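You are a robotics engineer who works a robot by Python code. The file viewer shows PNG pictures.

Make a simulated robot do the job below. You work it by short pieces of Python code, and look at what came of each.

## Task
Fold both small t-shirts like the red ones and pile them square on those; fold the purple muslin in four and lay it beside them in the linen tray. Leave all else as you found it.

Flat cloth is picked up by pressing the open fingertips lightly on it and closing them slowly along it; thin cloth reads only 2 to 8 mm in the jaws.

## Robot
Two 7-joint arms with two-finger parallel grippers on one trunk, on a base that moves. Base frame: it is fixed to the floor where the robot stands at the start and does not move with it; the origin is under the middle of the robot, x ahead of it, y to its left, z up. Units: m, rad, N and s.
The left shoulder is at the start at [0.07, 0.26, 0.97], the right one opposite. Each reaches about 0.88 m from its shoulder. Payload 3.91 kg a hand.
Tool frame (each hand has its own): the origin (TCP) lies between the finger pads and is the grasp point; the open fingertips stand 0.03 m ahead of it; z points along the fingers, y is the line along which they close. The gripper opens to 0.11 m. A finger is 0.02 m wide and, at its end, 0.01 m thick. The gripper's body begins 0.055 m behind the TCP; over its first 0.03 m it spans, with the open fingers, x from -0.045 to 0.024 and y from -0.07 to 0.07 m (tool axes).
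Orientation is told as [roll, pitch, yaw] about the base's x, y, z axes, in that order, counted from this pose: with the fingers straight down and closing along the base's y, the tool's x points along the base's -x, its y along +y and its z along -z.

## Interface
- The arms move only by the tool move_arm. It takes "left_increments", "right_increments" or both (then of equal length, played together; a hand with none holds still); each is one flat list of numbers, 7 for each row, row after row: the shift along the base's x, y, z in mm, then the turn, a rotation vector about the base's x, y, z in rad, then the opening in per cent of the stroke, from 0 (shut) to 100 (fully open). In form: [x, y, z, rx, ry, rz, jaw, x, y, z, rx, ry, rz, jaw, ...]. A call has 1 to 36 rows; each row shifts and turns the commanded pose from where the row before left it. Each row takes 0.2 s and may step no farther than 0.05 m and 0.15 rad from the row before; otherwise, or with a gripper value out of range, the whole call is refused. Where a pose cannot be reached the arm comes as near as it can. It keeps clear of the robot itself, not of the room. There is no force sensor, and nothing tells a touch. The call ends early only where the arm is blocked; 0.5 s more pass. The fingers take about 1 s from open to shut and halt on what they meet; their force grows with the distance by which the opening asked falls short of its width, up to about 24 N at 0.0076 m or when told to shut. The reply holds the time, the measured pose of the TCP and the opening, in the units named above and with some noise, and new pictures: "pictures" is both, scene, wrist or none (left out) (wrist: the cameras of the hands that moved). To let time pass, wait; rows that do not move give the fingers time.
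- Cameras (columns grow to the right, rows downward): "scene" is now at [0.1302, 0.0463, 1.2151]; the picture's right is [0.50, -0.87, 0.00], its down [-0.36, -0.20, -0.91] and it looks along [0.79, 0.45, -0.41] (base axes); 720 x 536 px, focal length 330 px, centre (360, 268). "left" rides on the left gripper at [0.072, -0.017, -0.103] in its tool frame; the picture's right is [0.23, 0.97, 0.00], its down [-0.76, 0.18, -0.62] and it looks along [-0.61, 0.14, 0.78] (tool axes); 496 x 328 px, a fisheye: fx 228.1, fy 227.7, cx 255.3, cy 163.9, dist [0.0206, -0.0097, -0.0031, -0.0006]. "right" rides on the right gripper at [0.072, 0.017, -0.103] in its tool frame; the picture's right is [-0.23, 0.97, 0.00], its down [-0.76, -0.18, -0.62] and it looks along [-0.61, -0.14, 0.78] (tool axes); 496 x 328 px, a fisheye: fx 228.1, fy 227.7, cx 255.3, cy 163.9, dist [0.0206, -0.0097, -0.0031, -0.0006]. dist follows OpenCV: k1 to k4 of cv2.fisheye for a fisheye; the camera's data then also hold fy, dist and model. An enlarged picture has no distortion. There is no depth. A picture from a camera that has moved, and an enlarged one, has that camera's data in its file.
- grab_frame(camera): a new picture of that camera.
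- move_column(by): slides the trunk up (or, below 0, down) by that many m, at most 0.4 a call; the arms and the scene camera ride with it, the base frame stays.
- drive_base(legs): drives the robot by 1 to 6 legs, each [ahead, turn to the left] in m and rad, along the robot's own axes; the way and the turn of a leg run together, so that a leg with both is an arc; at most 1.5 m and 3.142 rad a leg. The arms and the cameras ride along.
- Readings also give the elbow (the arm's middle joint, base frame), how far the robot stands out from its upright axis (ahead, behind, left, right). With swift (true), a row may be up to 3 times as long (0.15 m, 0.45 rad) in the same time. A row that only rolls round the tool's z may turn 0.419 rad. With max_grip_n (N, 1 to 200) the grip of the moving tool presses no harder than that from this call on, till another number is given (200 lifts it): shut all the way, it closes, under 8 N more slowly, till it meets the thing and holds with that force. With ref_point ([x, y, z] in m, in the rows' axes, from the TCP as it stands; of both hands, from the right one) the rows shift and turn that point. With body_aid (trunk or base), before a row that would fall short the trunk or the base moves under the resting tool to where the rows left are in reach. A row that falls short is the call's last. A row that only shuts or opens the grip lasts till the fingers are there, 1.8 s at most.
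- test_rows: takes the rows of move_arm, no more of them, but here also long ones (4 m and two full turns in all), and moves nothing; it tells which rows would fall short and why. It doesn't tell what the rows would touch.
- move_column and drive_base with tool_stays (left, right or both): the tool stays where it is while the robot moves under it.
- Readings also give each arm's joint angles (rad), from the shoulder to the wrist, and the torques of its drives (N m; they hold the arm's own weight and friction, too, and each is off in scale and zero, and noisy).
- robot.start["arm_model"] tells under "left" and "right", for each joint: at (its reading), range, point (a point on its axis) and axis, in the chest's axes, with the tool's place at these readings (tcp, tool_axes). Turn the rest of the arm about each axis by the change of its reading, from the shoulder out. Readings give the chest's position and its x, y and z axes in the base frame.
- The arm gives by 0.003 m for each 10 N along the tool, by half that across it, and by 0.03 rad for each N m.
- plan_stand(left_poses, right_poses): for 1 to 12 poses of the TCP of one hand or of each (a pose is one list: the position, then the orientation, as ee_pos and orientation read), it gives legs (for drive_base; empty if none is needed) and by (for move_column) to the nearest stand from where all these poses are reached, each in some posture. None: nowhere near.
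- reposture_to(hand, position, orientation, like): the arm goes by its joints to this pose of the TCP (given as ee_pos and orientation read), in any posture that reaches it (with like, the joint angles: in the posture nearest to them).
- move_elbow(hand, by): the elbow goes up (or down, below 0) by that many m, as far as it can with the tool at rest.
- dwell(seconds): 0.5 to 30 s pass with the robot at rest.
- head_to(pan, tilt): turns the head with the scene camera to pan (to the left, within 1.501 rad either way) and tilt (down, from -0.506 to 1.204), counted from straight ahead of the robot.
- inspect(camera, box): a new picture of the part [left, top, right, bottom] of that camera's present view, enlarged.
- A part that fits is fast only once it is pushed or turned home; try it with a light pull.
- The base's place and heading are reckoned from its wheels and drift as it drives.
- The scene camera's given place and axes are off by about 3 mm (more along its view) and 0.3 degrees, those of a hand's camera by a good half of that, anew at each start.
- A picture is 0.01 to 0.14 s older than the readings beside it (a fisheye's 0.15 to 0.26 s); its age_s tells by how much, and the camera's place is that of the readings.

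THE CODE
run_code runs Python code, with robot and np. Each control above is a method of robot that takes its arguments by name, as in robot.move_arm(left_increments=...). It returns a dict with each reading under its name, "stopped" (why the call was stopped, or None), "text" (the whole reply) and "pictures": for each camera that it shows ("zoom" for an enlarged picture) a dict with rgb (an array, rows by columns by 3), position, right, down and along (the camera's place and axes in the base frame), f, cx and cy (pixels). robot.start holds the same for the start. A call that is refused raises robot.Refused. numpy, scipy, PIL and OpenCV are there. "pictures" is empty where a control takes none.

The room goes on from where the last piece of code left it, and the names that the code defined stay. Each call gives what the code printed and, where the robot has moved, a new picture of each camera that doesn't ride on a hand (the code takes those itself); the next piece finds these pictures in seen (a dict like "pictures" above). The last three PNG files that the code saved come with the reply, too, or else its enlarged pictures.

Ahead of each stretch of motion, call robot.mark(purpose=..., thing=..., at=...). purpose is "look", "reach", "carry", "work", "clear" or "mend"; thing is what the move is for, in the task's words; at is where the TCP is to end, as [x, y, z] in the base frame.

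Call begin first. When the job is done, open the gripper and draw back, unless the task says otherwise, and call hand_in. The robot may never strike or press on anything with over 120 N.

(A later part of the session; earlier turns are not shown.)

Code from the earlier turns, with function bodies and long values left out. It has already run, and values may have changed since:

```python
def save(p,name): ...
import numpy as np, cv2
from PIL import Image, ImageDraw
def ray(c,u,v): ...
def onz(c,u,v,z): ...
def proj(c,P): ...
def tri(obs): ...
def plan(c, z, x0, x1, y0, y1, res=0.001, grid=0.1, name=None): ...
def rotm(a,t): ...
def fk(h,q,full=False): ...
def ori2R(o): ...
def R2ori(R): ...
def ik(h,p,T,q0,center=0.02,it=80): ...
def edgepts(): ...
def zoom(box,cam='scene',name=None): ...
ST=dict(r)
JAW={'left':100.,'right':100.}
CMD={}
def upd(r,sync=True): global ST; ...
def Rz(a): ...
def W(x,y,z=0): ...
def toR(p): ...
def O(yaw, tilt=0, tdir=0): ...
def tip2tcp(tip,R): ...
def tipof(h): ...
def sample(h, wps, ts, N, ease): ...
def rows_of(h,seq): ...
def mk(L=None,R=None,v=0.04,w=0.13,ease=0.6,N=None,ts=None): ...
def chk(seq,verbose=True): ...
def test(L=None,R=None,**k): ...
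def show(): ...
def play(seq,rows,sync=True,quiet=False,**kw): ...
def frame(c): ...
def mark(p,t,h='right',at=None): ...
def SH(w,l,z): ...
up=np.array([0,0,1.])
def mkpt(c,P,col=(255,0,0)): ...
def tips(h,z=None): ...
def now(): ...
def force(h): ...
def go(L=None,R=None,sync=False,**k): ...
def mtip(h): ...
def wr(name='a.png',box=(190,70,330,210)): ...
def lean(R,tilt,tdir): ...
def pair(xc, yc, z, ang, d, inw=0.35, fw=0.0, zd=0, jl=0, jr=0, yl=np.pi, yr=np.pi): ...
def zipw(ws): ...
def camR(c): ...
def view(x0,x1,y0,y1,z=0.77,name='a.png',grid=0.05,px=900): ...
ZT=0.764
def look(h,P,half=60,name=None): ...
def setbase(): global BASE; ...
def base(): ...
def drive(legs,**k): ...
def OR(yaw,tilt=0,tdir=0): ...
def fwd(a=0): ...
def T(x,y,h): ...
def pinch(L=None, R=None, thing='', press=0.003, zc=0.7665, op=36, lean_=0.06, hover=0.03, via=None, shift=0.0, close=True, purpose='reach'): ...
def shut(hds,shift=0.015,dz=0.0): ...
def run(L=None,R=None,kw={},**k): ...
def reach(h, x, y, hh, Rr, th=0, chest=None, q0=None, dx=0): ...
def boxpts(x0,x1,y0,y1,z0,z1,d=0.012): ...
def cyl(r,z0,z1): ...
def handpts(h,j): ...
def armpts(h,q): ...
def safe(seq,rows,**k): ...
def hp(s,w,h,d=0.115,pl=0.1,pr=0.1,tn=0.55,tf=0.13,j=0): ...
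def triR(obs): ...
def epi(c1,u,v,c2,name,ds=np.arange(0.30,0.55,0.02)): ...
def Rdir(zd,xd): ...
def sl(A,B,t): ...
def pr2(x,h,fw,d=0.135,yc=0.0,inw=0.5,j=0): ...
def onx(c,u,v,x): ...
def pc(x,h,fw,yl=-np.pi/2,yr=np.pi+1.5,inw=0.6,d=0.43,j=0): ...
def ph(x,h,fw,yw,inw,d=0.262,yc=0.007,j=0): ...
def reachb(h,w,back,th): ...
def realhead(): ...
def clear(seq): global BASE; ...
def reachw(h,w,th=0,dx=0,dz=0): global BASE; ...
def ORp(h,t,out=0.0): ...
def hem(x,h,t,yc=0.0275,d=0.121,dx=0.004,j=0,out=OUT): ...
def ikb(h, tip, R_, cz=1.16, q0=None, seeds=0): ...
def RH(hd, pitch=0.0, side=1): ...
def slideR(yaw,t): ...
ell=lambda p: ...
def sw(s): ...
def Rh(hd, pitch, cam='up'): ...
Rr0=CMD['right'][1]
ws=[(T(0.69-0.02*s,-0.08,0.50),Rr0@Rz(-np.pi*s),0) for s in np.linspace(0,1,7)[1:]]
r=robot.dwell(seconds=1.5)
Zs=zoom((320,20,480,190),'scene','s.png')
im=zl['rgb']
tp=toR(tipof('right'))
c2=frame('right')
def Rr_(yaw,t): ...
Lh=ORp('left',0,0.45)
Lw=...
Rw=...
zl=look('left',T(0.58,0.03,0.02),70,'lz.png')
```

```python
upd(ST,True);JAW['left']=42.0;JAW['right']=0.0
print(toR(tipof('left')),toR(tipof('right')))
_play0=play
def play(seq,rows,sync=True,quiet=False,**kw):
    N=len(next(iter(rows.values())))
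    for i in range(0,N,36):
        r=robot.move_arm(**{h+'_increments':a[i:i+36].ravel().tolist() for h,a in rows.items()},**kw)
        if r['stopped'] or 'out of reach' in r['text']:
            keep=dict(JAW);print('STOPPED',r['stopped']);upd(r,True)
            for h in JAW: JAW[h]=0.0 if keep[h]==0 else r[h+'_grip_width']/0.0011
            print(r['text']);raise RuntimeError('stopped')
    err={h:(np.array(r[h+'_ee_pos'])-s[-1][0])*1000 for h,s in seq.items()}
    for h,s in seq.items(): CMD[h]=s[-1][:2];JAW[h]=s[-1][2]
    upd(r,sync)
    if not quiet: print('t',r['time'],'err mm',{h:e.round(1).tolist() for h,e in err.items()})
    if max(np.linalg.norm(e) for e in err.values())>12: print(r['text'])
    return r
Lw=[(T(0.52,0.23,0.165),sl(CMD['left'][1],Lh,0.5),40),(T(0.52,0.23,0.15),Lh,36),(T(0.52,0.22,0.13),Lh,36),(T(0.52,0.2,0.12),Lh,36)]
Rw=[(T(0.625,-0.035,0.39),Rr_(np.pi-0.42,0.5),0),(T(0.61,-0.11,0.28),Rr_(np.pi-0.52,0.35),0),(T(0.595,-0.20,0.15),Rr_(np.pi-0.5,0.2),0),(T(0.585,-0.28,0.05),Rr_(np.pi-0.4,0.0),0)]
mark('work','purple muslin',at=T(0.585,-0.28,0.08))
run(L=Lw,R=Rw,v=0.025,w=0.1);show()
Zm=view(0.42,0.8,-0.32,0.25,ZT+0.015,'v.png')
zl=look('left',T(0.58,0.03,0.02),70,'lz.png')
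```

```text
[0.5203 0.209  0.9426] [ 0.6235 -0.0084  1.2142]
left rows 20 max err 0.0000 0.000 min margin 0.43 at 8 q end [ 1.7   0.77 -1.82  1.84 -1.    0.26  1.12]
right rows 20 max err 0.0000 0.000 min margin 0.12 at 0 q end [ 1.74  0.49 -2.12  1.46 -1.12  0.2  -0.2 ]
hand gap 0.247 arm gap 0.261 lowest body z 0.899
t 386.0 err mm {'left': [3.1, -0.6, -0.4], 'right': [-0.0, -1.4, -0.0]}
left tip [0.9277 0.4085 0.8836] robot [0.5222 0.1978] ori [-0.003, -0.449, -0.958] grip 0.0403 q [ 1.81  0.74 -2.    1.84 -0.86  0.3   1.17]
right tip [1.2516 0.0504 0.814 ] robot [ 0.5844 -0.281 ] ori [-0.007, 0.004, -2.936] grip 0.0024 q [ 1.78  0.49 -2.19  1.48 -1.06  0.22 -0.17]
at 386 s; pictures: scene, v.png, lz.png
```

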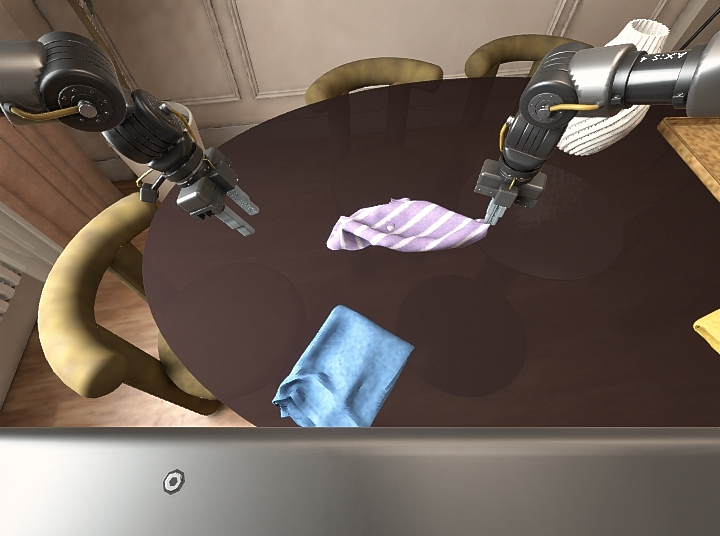

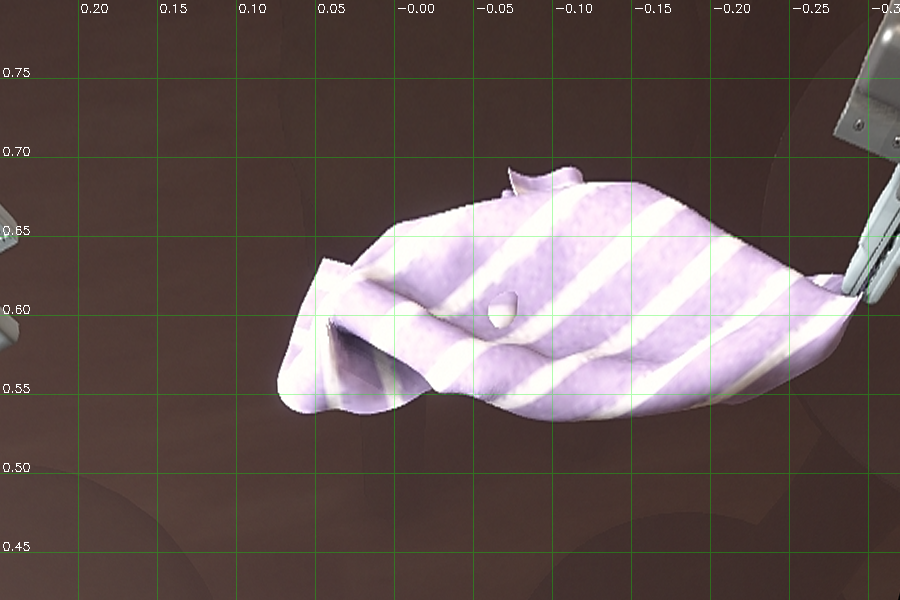

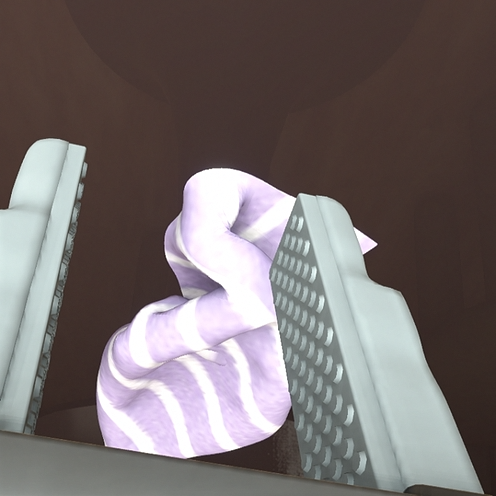

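```python
Zs=zoom((320,180,440,270),'scene','s.png')
c2=frame('right');Image.fromarray(c2['rgb']).resize((992,656),Image.LANCZOS).save('r.png')
print(proj(c2,T(0.69,-0.08,0.02)))
```

```text
[ 60.1734 147.9014]
at 386 s; pictures: s.png, r.png
```

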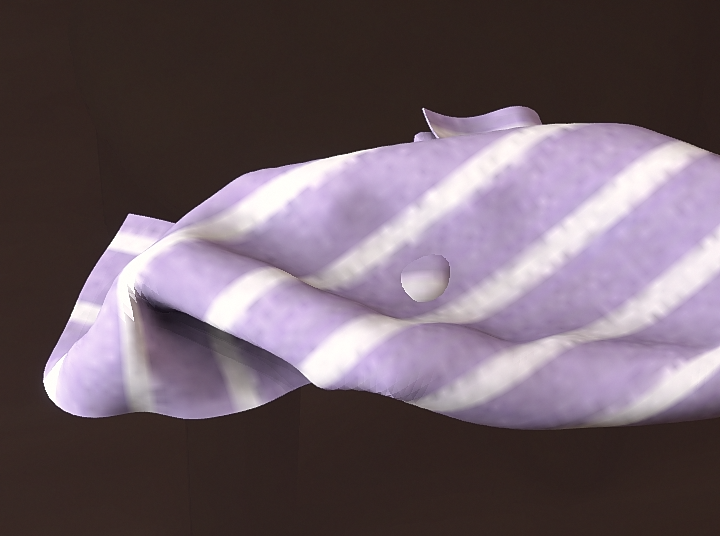

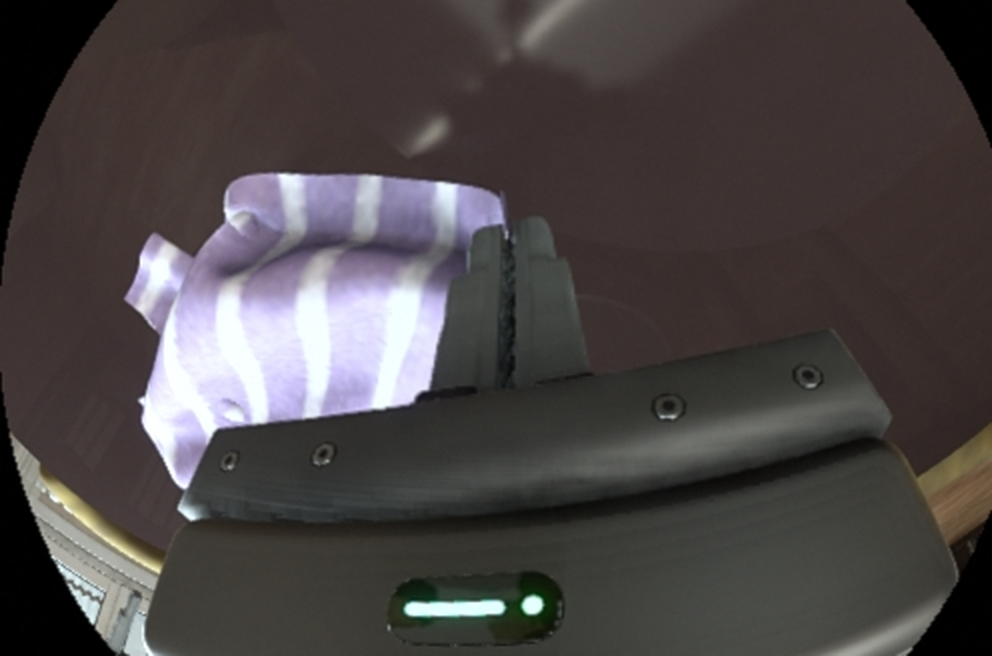

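```python
zr=zoom((45,100,125,180),'right');Image.fromarray(zr['rgb']).resize((992,992),Image.LANCZOS).save('rz.png')
Zs2=zoom((375,185,425,222),'scene','s.png')
```

```text
at 386 s; pictures: rz.png, s.png
```

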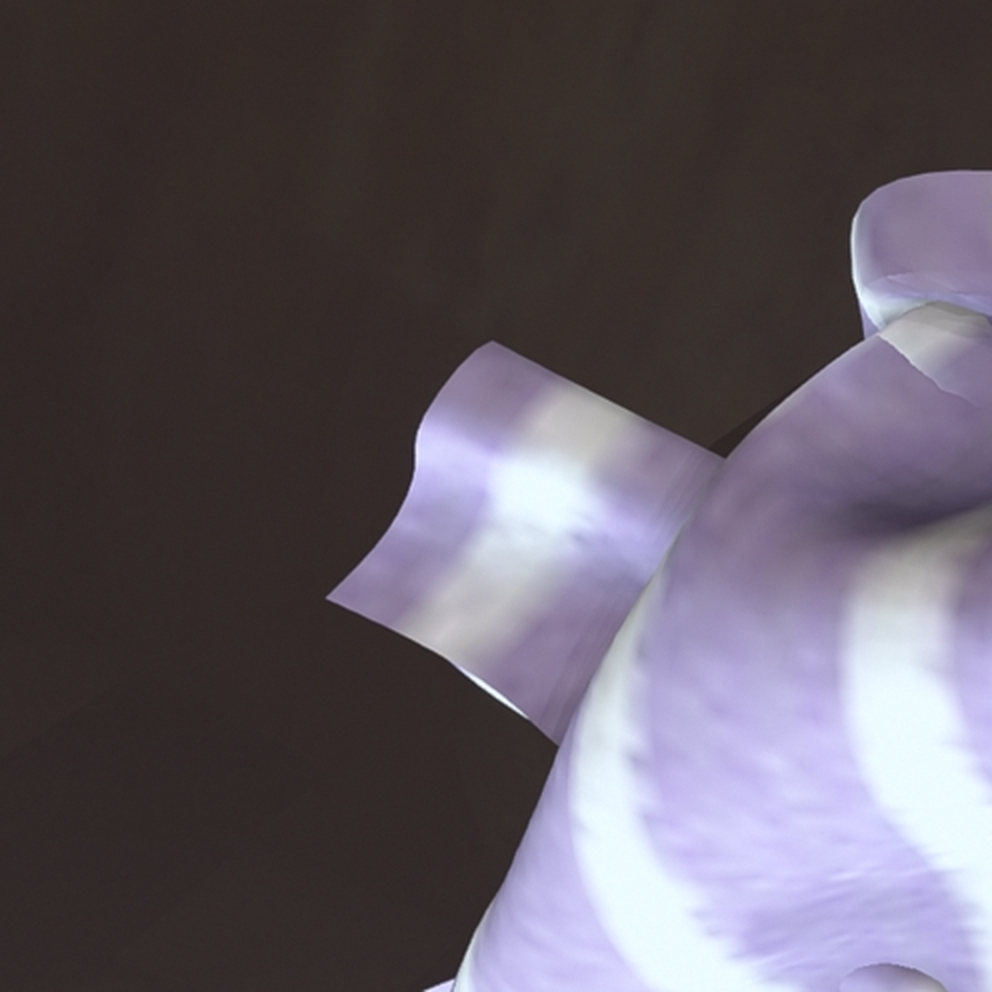

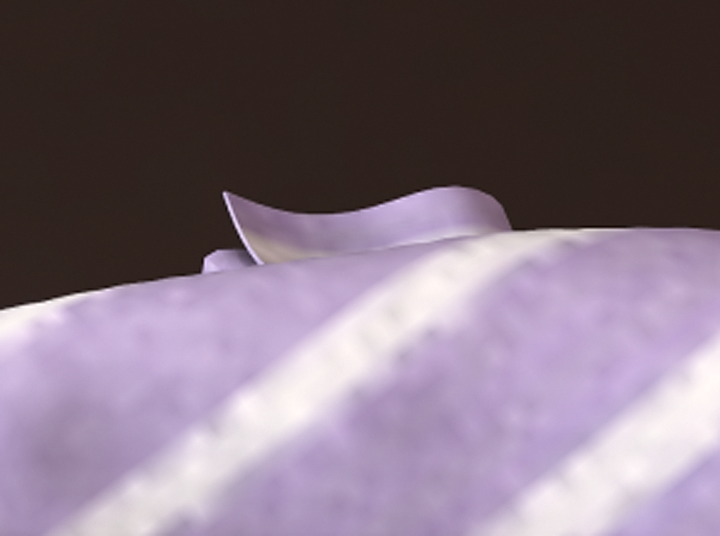

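```python
print(triR([(Zs2,224,191),(zr,326/2,598/2)]))
print(triR([(Zs2,262,264),(zr,455/2,664/2)]))
print(triR([(Zs2,455,186),(zr,418/2,435/2)]))
print(triR([(Zs2,512,228),(zr,492/2,341/2)]))
for uv in((560,745),(725,458)): print([toR(onz(zr,uv[0]/2,uv[1]/2,z)).round(3) for z in(0.775,0.79)])
```

```text
(array([ 0.6891, -0.0727,  0.7805]), [0.0014, 0.0014])
(array([ 0.672 , -0.0778,  0.7819]), [0.0007, 0.0007])
(array([ 0.6924, -0.1117,  0.7788]), [0.001, 0.001])
(array([ 0.6949, -0.1227,  0.7674]), [0.0003, 0.0003])
[array([ 0.655, -0.064,  0.775]), array([ 0.654, -0.087,  0.79 ])]
[array([ 0.666, -0.139,  0.775]), array([ 0.664, -0.155,  0.79 ])]
at 386 s; pictures: none, as the robot has not moved
```

```python
Cw=W(0.6891,-0.0727,0.7805);hd_edge=base()[1]+np.arctan2(-0.1117+0.0727,0.6924-0.6891)
mark('reach','purple muslin',at=Cw+0.03*up)
drive([[0,-0.3]],tool_stays='right');upd(ST,True);JAW['left']=36.;JAW['right']=0.;show()
print(toR(Cw),hd_edge-base()[1])
Zs2=look('scene',Cw,25,'s.png')
c=frame('left');Image.fromarray(c['rgb']).resize((992,656),Image.LANCZOS).save('l.png')
```

```text
t 389.5 base [0.6144, -0.0535, 0.3] (array([ 0.6106, -0.0491,  1.1581]), np.float64(0.30030764674808885))
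left tip [1.0508 0.2938 0.8829] robot [0.5219 0.1973] ori [-0.002, -0.448, -1.266] grip 0.0403 q [ 1.8   0.74 -1.99  1.84 -0.87  0.3   1.16]
right tip [1.2519 0.0495 0.8138] robot [ 0.6417 -0.0956] ori [-0.002, 0.0, -2.943] grip 0.0024 q [ 1.7  -0.03 -2.21  0.96 -1.08  0.45 -0.4 ]
[0.6788 0.1356 0.7805] -1.180518846109703
at 390 s; pictures: scene, s.png, l.png
```

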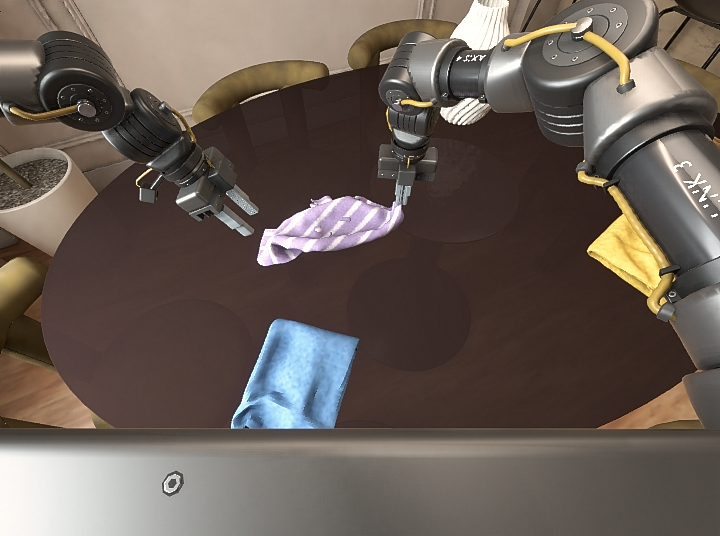

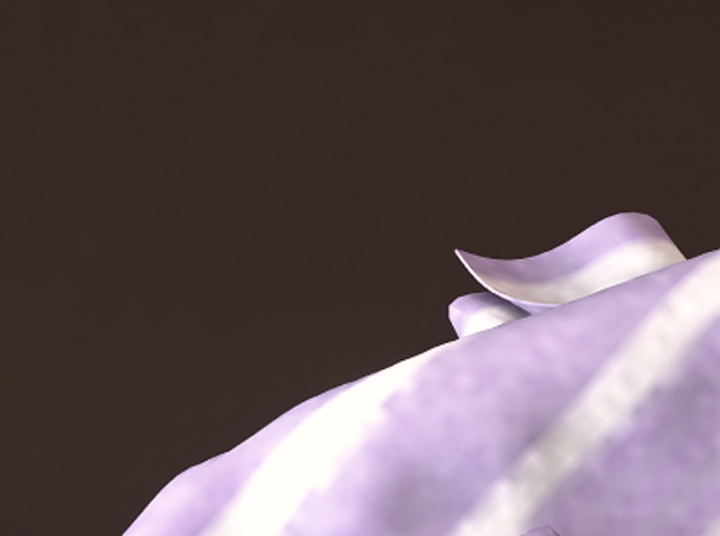

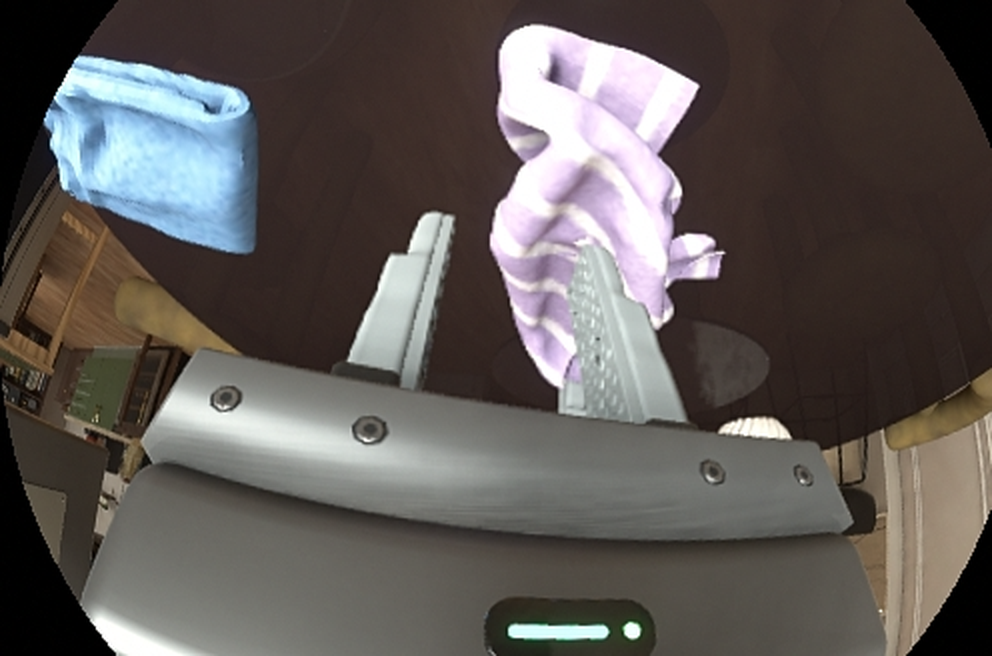

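```python
zl=zoom((325,100,380,155),'left');Image.fromarray(zl['rgb']).resize((992,992),Image.LANCZOS).save('lz.png')
zr=look('right',Cw,30);Image.fromarray(zr['rgb']).resize((992,992),Image.LANCZOS).save('rz.png')
```

```text
at 390 s; pictures: lz.png, rz.png
```

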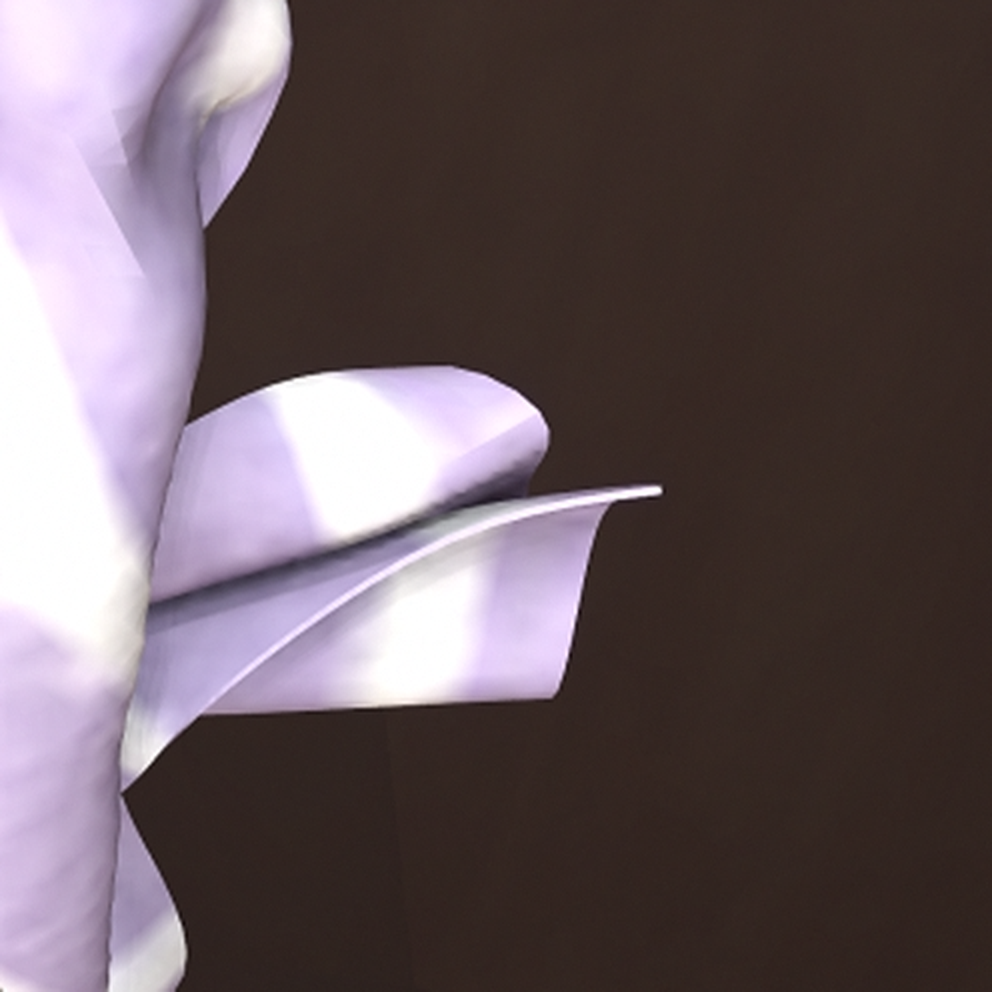

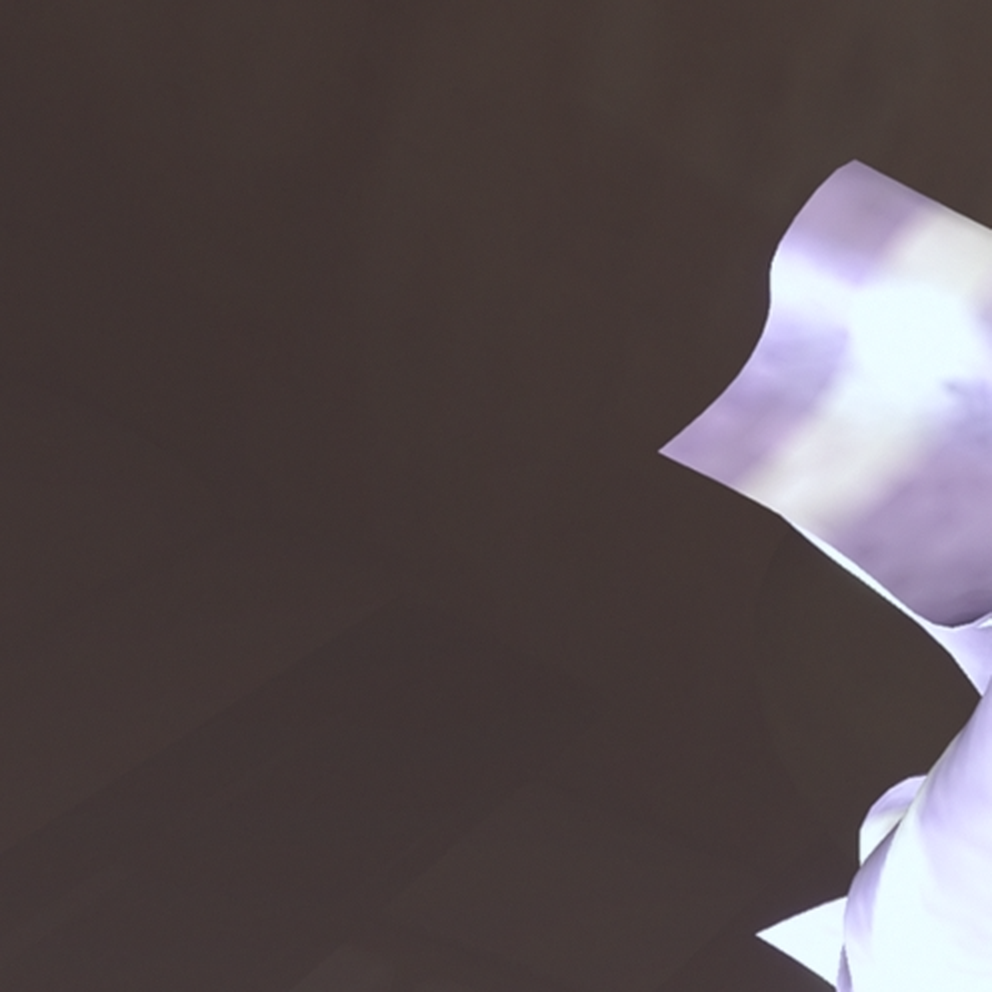

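```python
print(triR([(Zs2,456,250),(zl,661/2,490/2),(zr,659/2,451/2)]))
print('edge',triR([(Zs2,535,304),(zl,395/2,570/2),(zr,800/2,530/2)]))
print('hump',triR([(Zs2,632,212),(zl,555/2,695/2),(zr,771/2,270/2)]))
print('low',triR([(Zs2,455,300),(zl,545/2,425/2)]))
print('low2',triR([(Zs2,449,320),(zl,455/2,367/2)]))
```

```text
(array([0.6845, 0.1162, 0.7812]), [0.0009, 0.0008, 0.0002])
edge (array([0.6688, 0.1   , 0.7842]), [0.003, 0.0018, 0.0041])
hump (array([0.6986, 0.0799, 0.779 ]), [0.002, 0.0017, 0.0013])
low (array([0.6733, 0.1163, 0.7771]), [0.0009, 0.0009])
low2 (array([0.6655, 0.1174, 0.7756]), [0.0032, 0.0032])
at 390 s; pictures: none, as the robot has not moved
```

```python
Rl=lean(OR(np.pi+0.37,0.12,0.37),-0.1,base()[1]-1.2)
pc_=(0.680,0.100)
mark('reach','purple muslin',at=T(*pc_,0.04))
run(L=[(T(0.655,0.125,0.085),sl(CMD['left'][1],Rl,0.9),36),(T(*pc_,0.045),Rl,36),(W(*pc_,0.7755),Rl,36)],ts=[0,8,11,14],ease=0.5);show()
zl=zoom((190,70,330,210),'left','lz.png');zr=look('right',W(*pc_,0.78),30,'rz.png')
```

```text
left rows 18 max err 0.0000 0.000 min margin 0.10 at 17 q end [ 1.55 -0.25 -2.47  0.55 -1.07  0.58 -0.23]
hand gap 0.028 arm gap 0.011 lowest body z 0.850
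t 394.2 err mm {'left': [-0.3, -0.6, 1.8]}
left tip [1.2304 0.247  0.7773] robot [0.6796 0.0995] ori [-0.1, 0.121, -2.483] grip 0.0403 q [ 1.55 -0.25 -2.44  0.53 -1.1   0.56 -0.26]
right tip [1.2521 0.0494 0.8139] robot [ 0.6419 -0.0957] ori [-0.002, 0.002, -2.942] grip 0.0024 q [ 1.7  -0.03 -2.21  0.97 -1.08  0.45 -0.4 ]
at 394 s; pictures: scene, lz.png, rz.png
```

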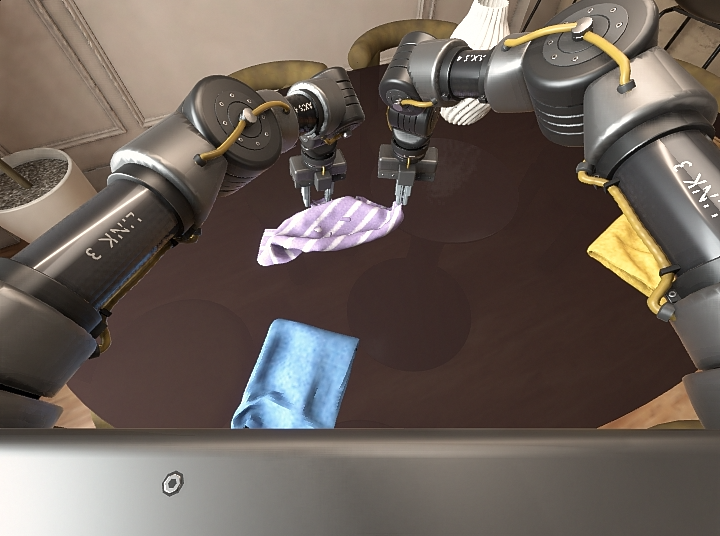

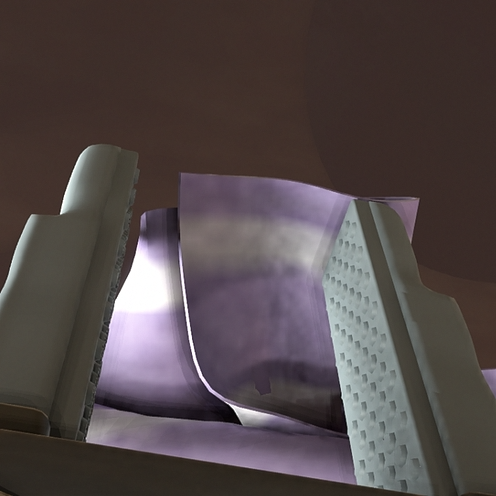

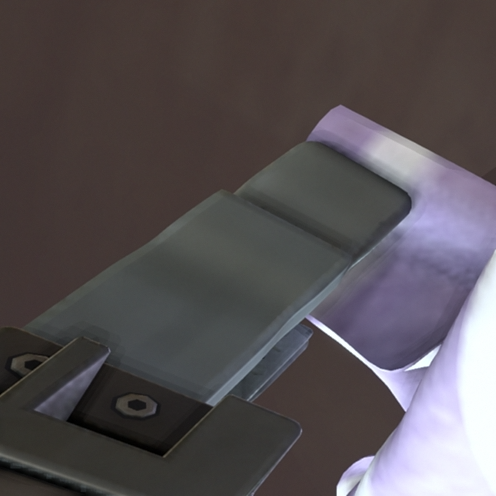

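```python
shut({'left':-1.2},0.011,-0.001)
zl=zoom((190,70,330,210),'left','lz.png');zr=look('right',W(*pc_,0.78),30,'rz.png')
```

```text
t 400.4 err mm {'left': [-2.0, -0.5, 1.3]}
left tip [1.2354 0.2384 0.776 ] robot [0.6818 0.0898] ori [-0.101, 0.117, -2.482] grip 0.0027 q [ 1.52 -0.3  -2.56  0.44 -1.06  0.68 -0.24]
right tip [1.2521 0.0495 0.8139] robot [ 0.6419 -0.0956] ori [-0.002, 0.002, -2.942] grip 0.0024 q [ 1.7  -0.03 -2.21  0.97 -1.08  0.45 -0.4 ]
at 400 s; pictures: scene, lz.png, rz.png
```

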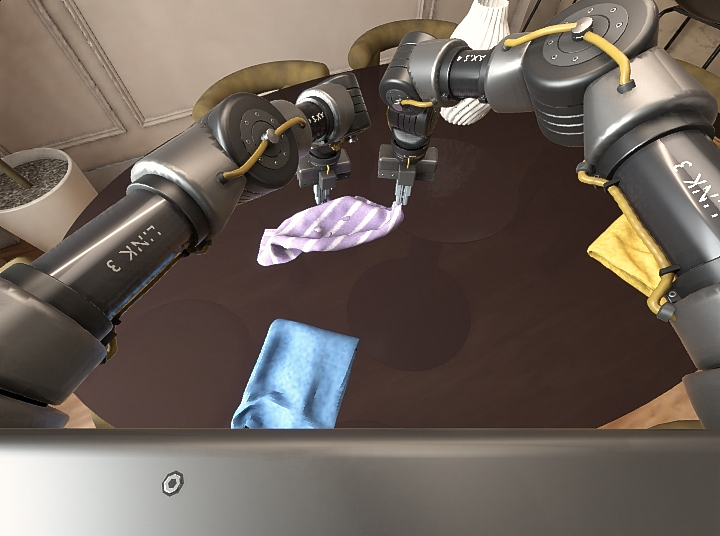

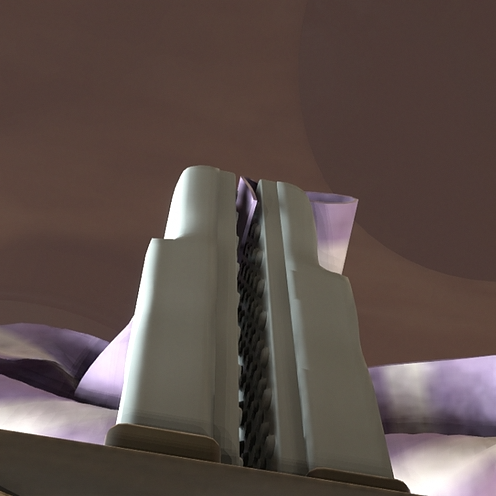

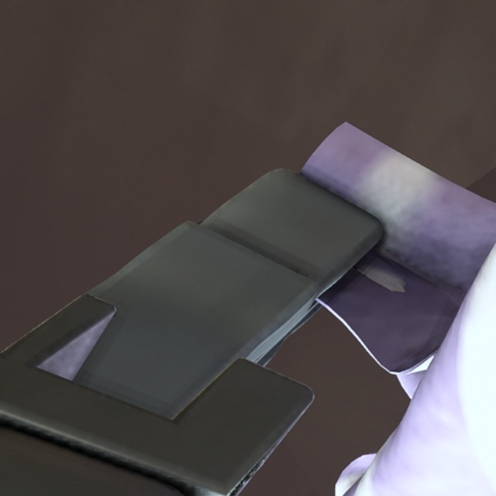

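```python
def RRm(t=0.0,o=0.7): return lean(lean(OR(-np.pi/2),t,base()[1]),o,base()[1]+np.pi/2)
RL0_,RR0_=CMD['left'][1],CMD['right'][1]
Lf_,Rf_=ORp('left',0,0.3),RRm(0,0.7)
mark('work','purple muslin',at=T(0.55,-0.12,0.37))
run(L=[(T(0.675,0.10,0.07),sl(RL0_,Lf_,0.15),0),(T(0.62,0.12,0.2),sl(RL0_,Lf_,0.6),0),(T(0.56,0.125,0.35),Lf_,0)],
    R=[(T(0.635,-0.105,0.09),sl(RR0_,Rf_,0.15),0),(T(0.60,-0.115,0.21),sl(RR0_,Rf_,0.6),0),(T(0.56,-0.125,0.35),Rf_,0)],v=0.025,w=0.11);show()
Zs=zoom((240,20,480,260),'scene','s.png')
```

```text
left rows 17 max err 0.0000 0.000 min margin 0.02 at 0 q end [ 2.28  0.36 -2.03  1.52 -1.08  0.78  1.29]
right rows 17 max err 0.0000 0.000 min margin 0.36 at 0 q end [ 2.06  0.65 -1.76  1.63 -0.93  0.71 -1.82]
hand gap 0.027 arm gap 0.017 lowest body z 0.862
t 404.3 err mm {'left': [-3.5, -0.0, 4.8], 'right': [0.2, -1.8, 0.8]}
left tip [1.1051 0.2359 1.1189] robot [0.5566 0.1259] ori [0.0, -0.302, -1.275] grip 0.002 q [ 2.22  0.39 -1.9   1.5  -1.23  0.73  1.22]
right tip [ 1.1827 -0.0046  1.1148] robot [ 0.5596 -0.1268] ori [-0.001, 0.701, -1.27] grip 0.0024 q [ 2.2   0.63 -2.04  1.66 -0.65  0.77 -1.7 ]
at 405 s; pictures: scene, s.png
```

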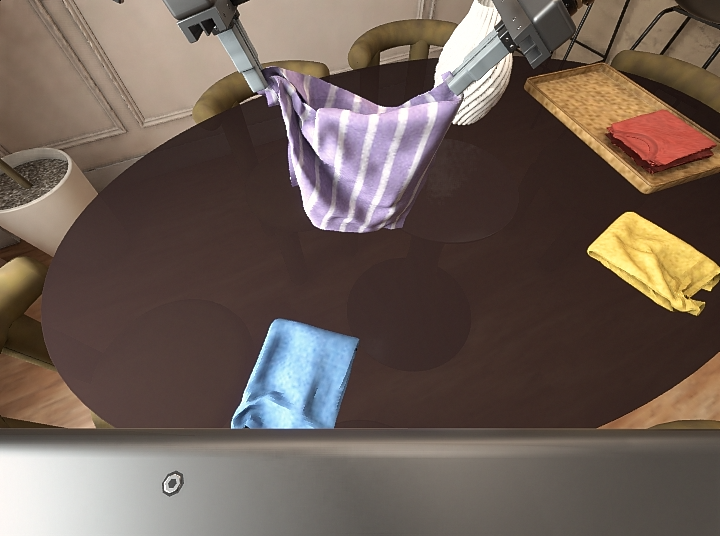

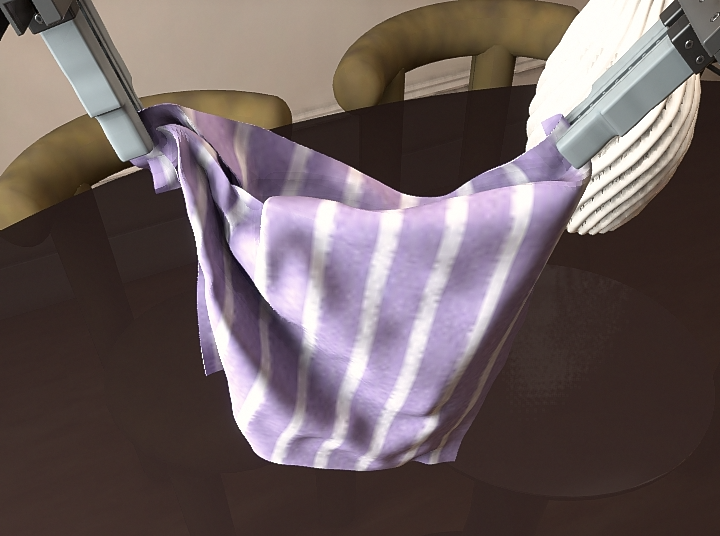

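```python
a=zoom((130,0,380,250),'left');b=zoom((120,0,370,250),'right');
Image.fromarray(a['rgb']).resize((992,992),Image.LANCZOS).save('lz.png');Image.fromarray(b['rgb']).resize((992,992),Image.LANCZOS).save('rz.png')
Zs2=zoom((245,50,345,150),'scene','s.png')
```

```text
at 406 s; pictures: lz.png, rz.png, s.png
```

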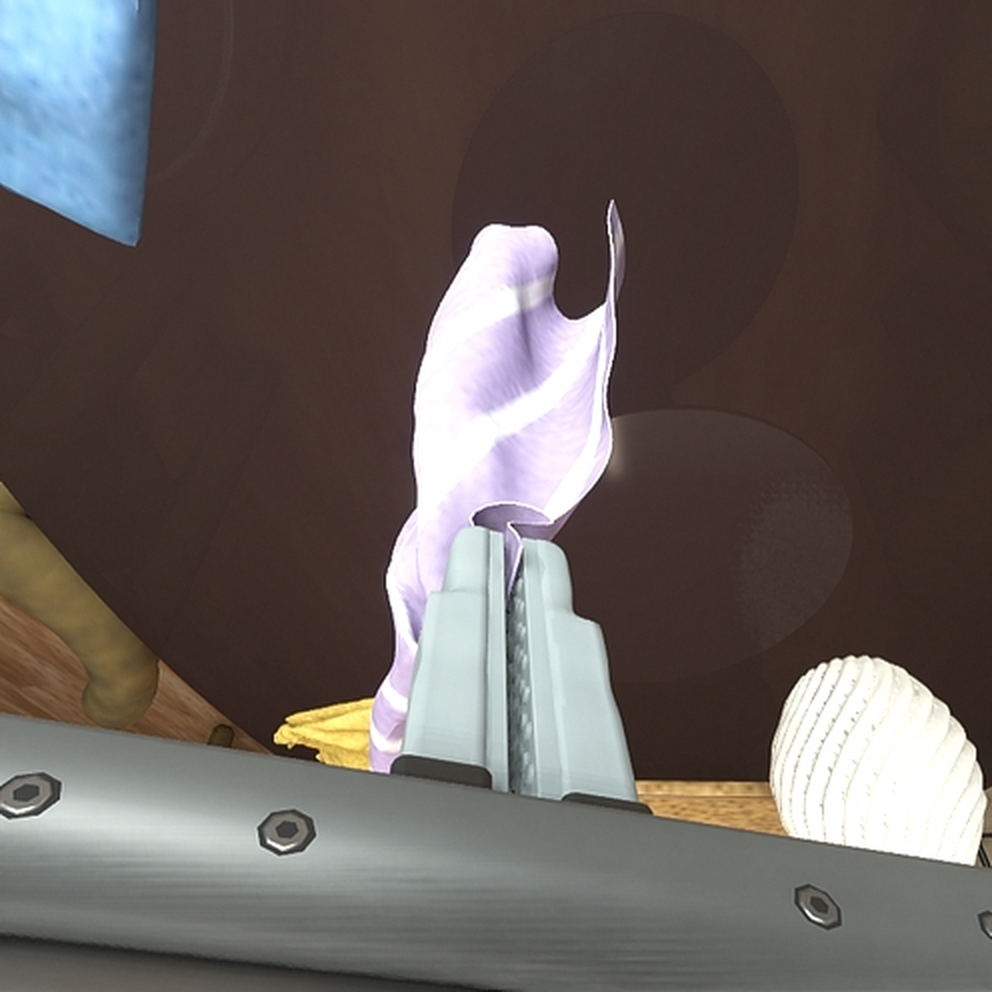

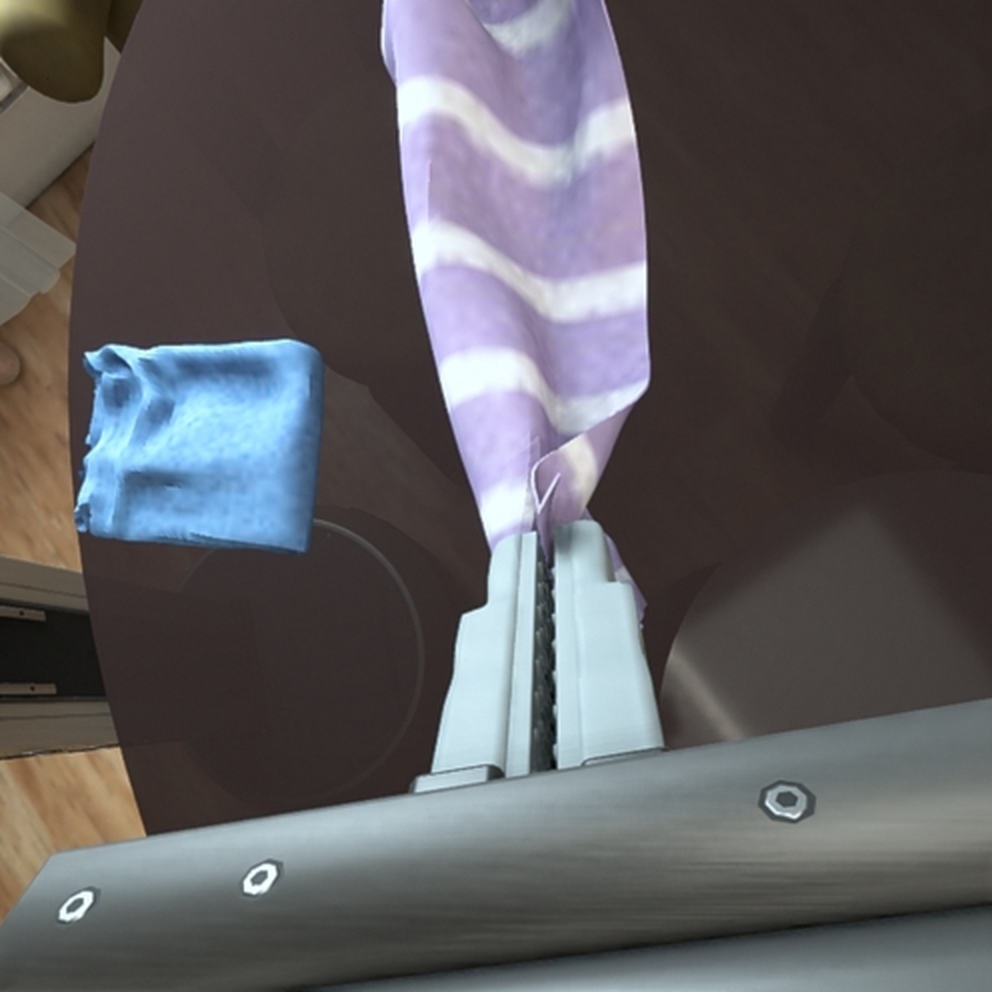

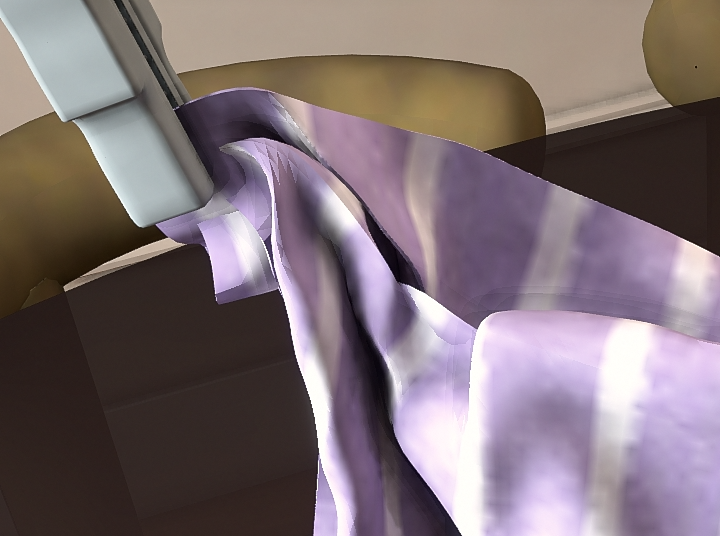

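```python
run(L=[(T(0.55,0.148,0.37),Lf_,0)],R=[(T(0.55,-0.148,0.37),Rf_,0)],v=0.01);show()
Zs=zoom((230,10,490,260),'scene','s.png')
a=zoom((130,0,380,250),'left');b=zoom((120,0,370,250),'right');Image.fromarray(np.hstack([a['rgb'],b['rgb']])).save('w.png')
```

```text
left rows 4 max err 0.0000 0.000 min margin 0.34 at 0 q end [ 2.34  0.4  -2.06  1.54 -1.09  0.83  1.26]
right rows 4 max err 0.0000 0.000 min margin 0.55 at 3 q end [ 2.14  0.7  -1.82  1.64 -0.92  0.77 -1.82]
hand gap 0.231 arm gap 0.270 lowest body z 1.154
t 407.5 err mm {'left': [-2.1, -0.8, 2.8], 'right': [0.6, -1.5, -0.0]}
left tip [1.0902 0.2542 1.1368] robot [0.5478 0.1479] ori [0.002, -0.301, -1.267] grip 0.002 q [ 2.3   0.43 -1.96  1.53 -1.2   0.79  1.22]
right tip [ 1.1803 -0.0292  1.134 ] robot [ 0.55   -0.1496] ori [-0.004, 0.701, -1.272] grip 0.0024 q [ 2.26  0.67 -2.05  1.67 -0.68  0.82 -1.72]
at 410 s; pictures: scene, s.png, w.png
```

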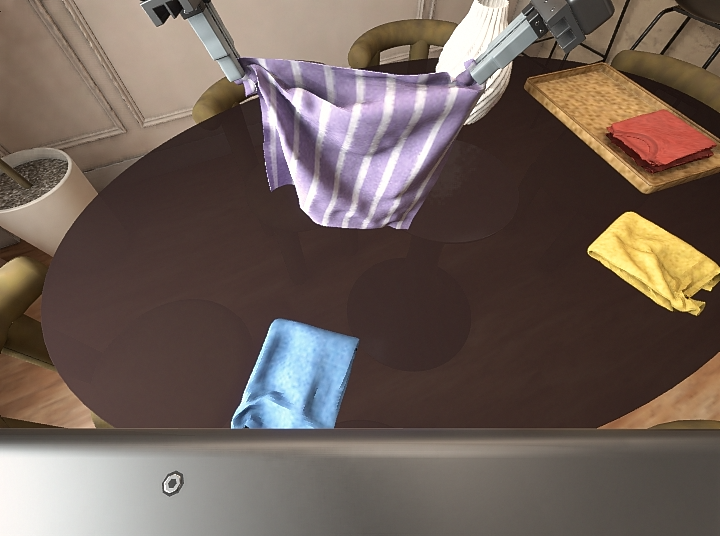

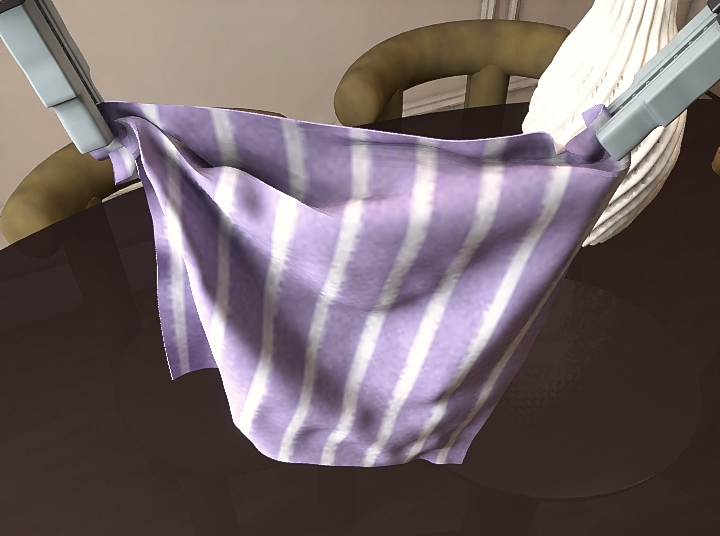

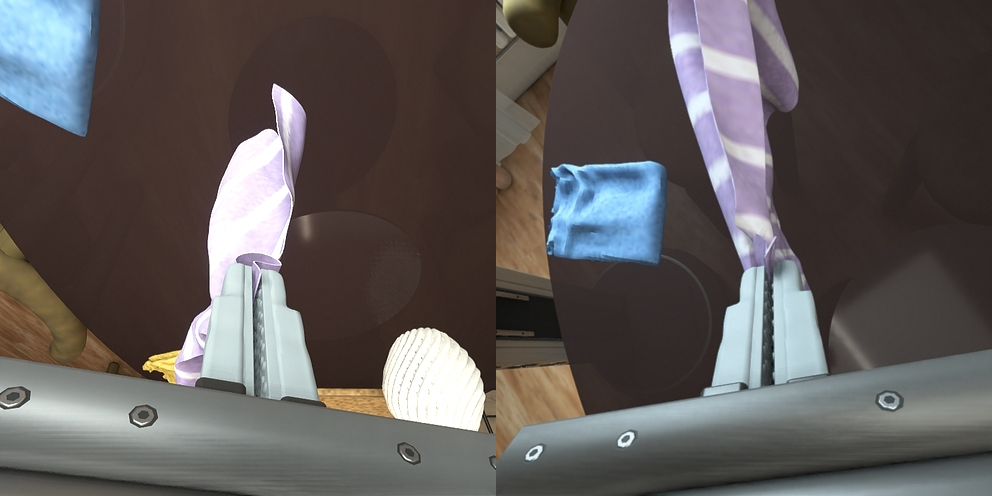

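```python
Zs2=zoom((222,48,282,108),'scene','s.png')
Zs3=zoom((430,50,500,110),'scene','s2.png')
a=zoom((215,95,295,175),'left');Image.fromarray(a['rgb']).resize((800,800),Image.LANCZOS).save('lz.png')
```

```text
at 410 s; pictures: s.png, s2.png, lz.png
```

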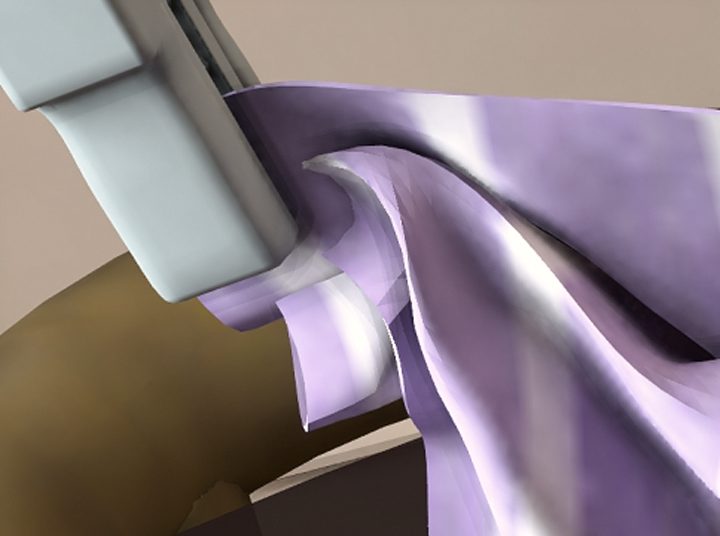

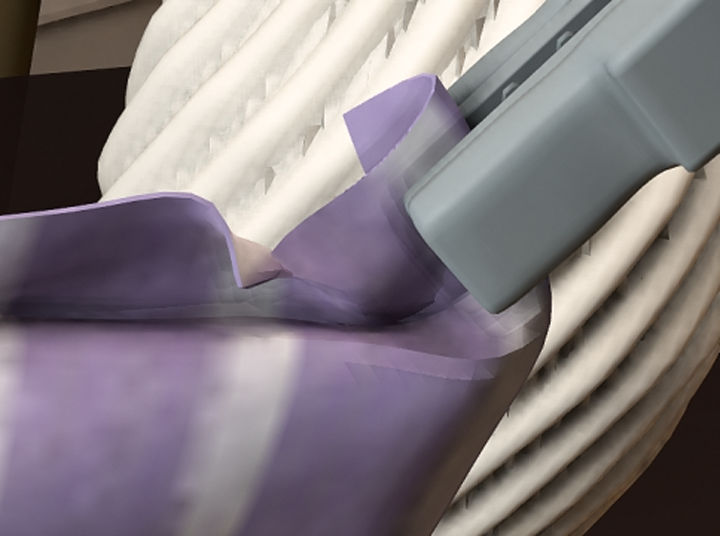

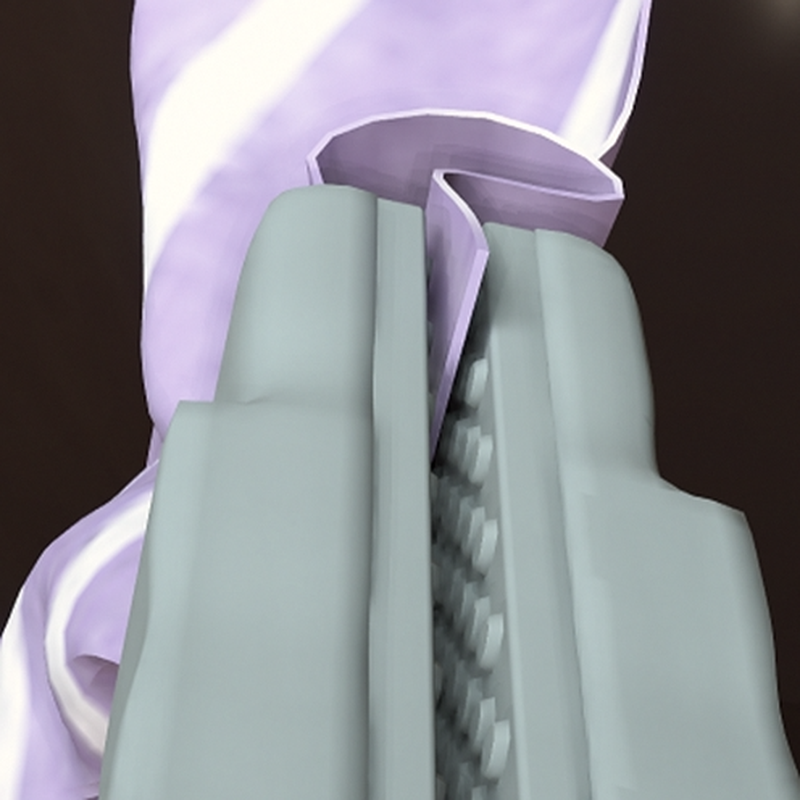

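```python
def mus(x,h,t,yc=-0.02,d=0.29,j=0,ol=0.3,orr=0.5):
    return (T(x,yc+d/2,h),ORp('left',t,ol),j),(T(x,yc-d/2,h),RRm(t,orr),j)
run(**zipw([mus(0.60,0.39,0.4,yc=-0.01),mus(0.65,0.40,0.85,d=0.285)]),v=0.02,w=0.1);show()
Zs=zoom((240,0,490,230),'scene','s.png')
```

```text
left rows 9 max err 0.0000 0.000 min margin 0.35 at 0 q end [ 2.25  0.45 -1.86  1.87 -1.06 -0.23  1.57]
right rows 9 max err 0.0000 0.000 min margin 0.47 at 4 q end [ 2.15  0.67 -1.74  1.93 -0.99 -0.25 -1.62]
hand gap 0.191 arm gap 0.227 lowest body z 1.156
t 412.5 err mm {'left': [-1.9, -0.7, 0.7], 'right': [-0.2, -3.2, 1.2]}
left tip [1.1934 0.2595 1.1646] robot [0.648  0.1224] ori [0.848, -0.301, -1.268] grip 0.002 q [ 2.3   0.44 -1.93  1.88 -1.01 -0.22  1.6 ]
right tip [ 1.2794 -0.0152  1.1653] robot [ 0.6489 -0.1654] ori [0.854, 0.499, -1.264] grip 0.0024 q [ 2.38  0.6  -2.14  1.96 -0.69 -0.2  -1.55]
at 413 s; pictures: scene, s.png
```

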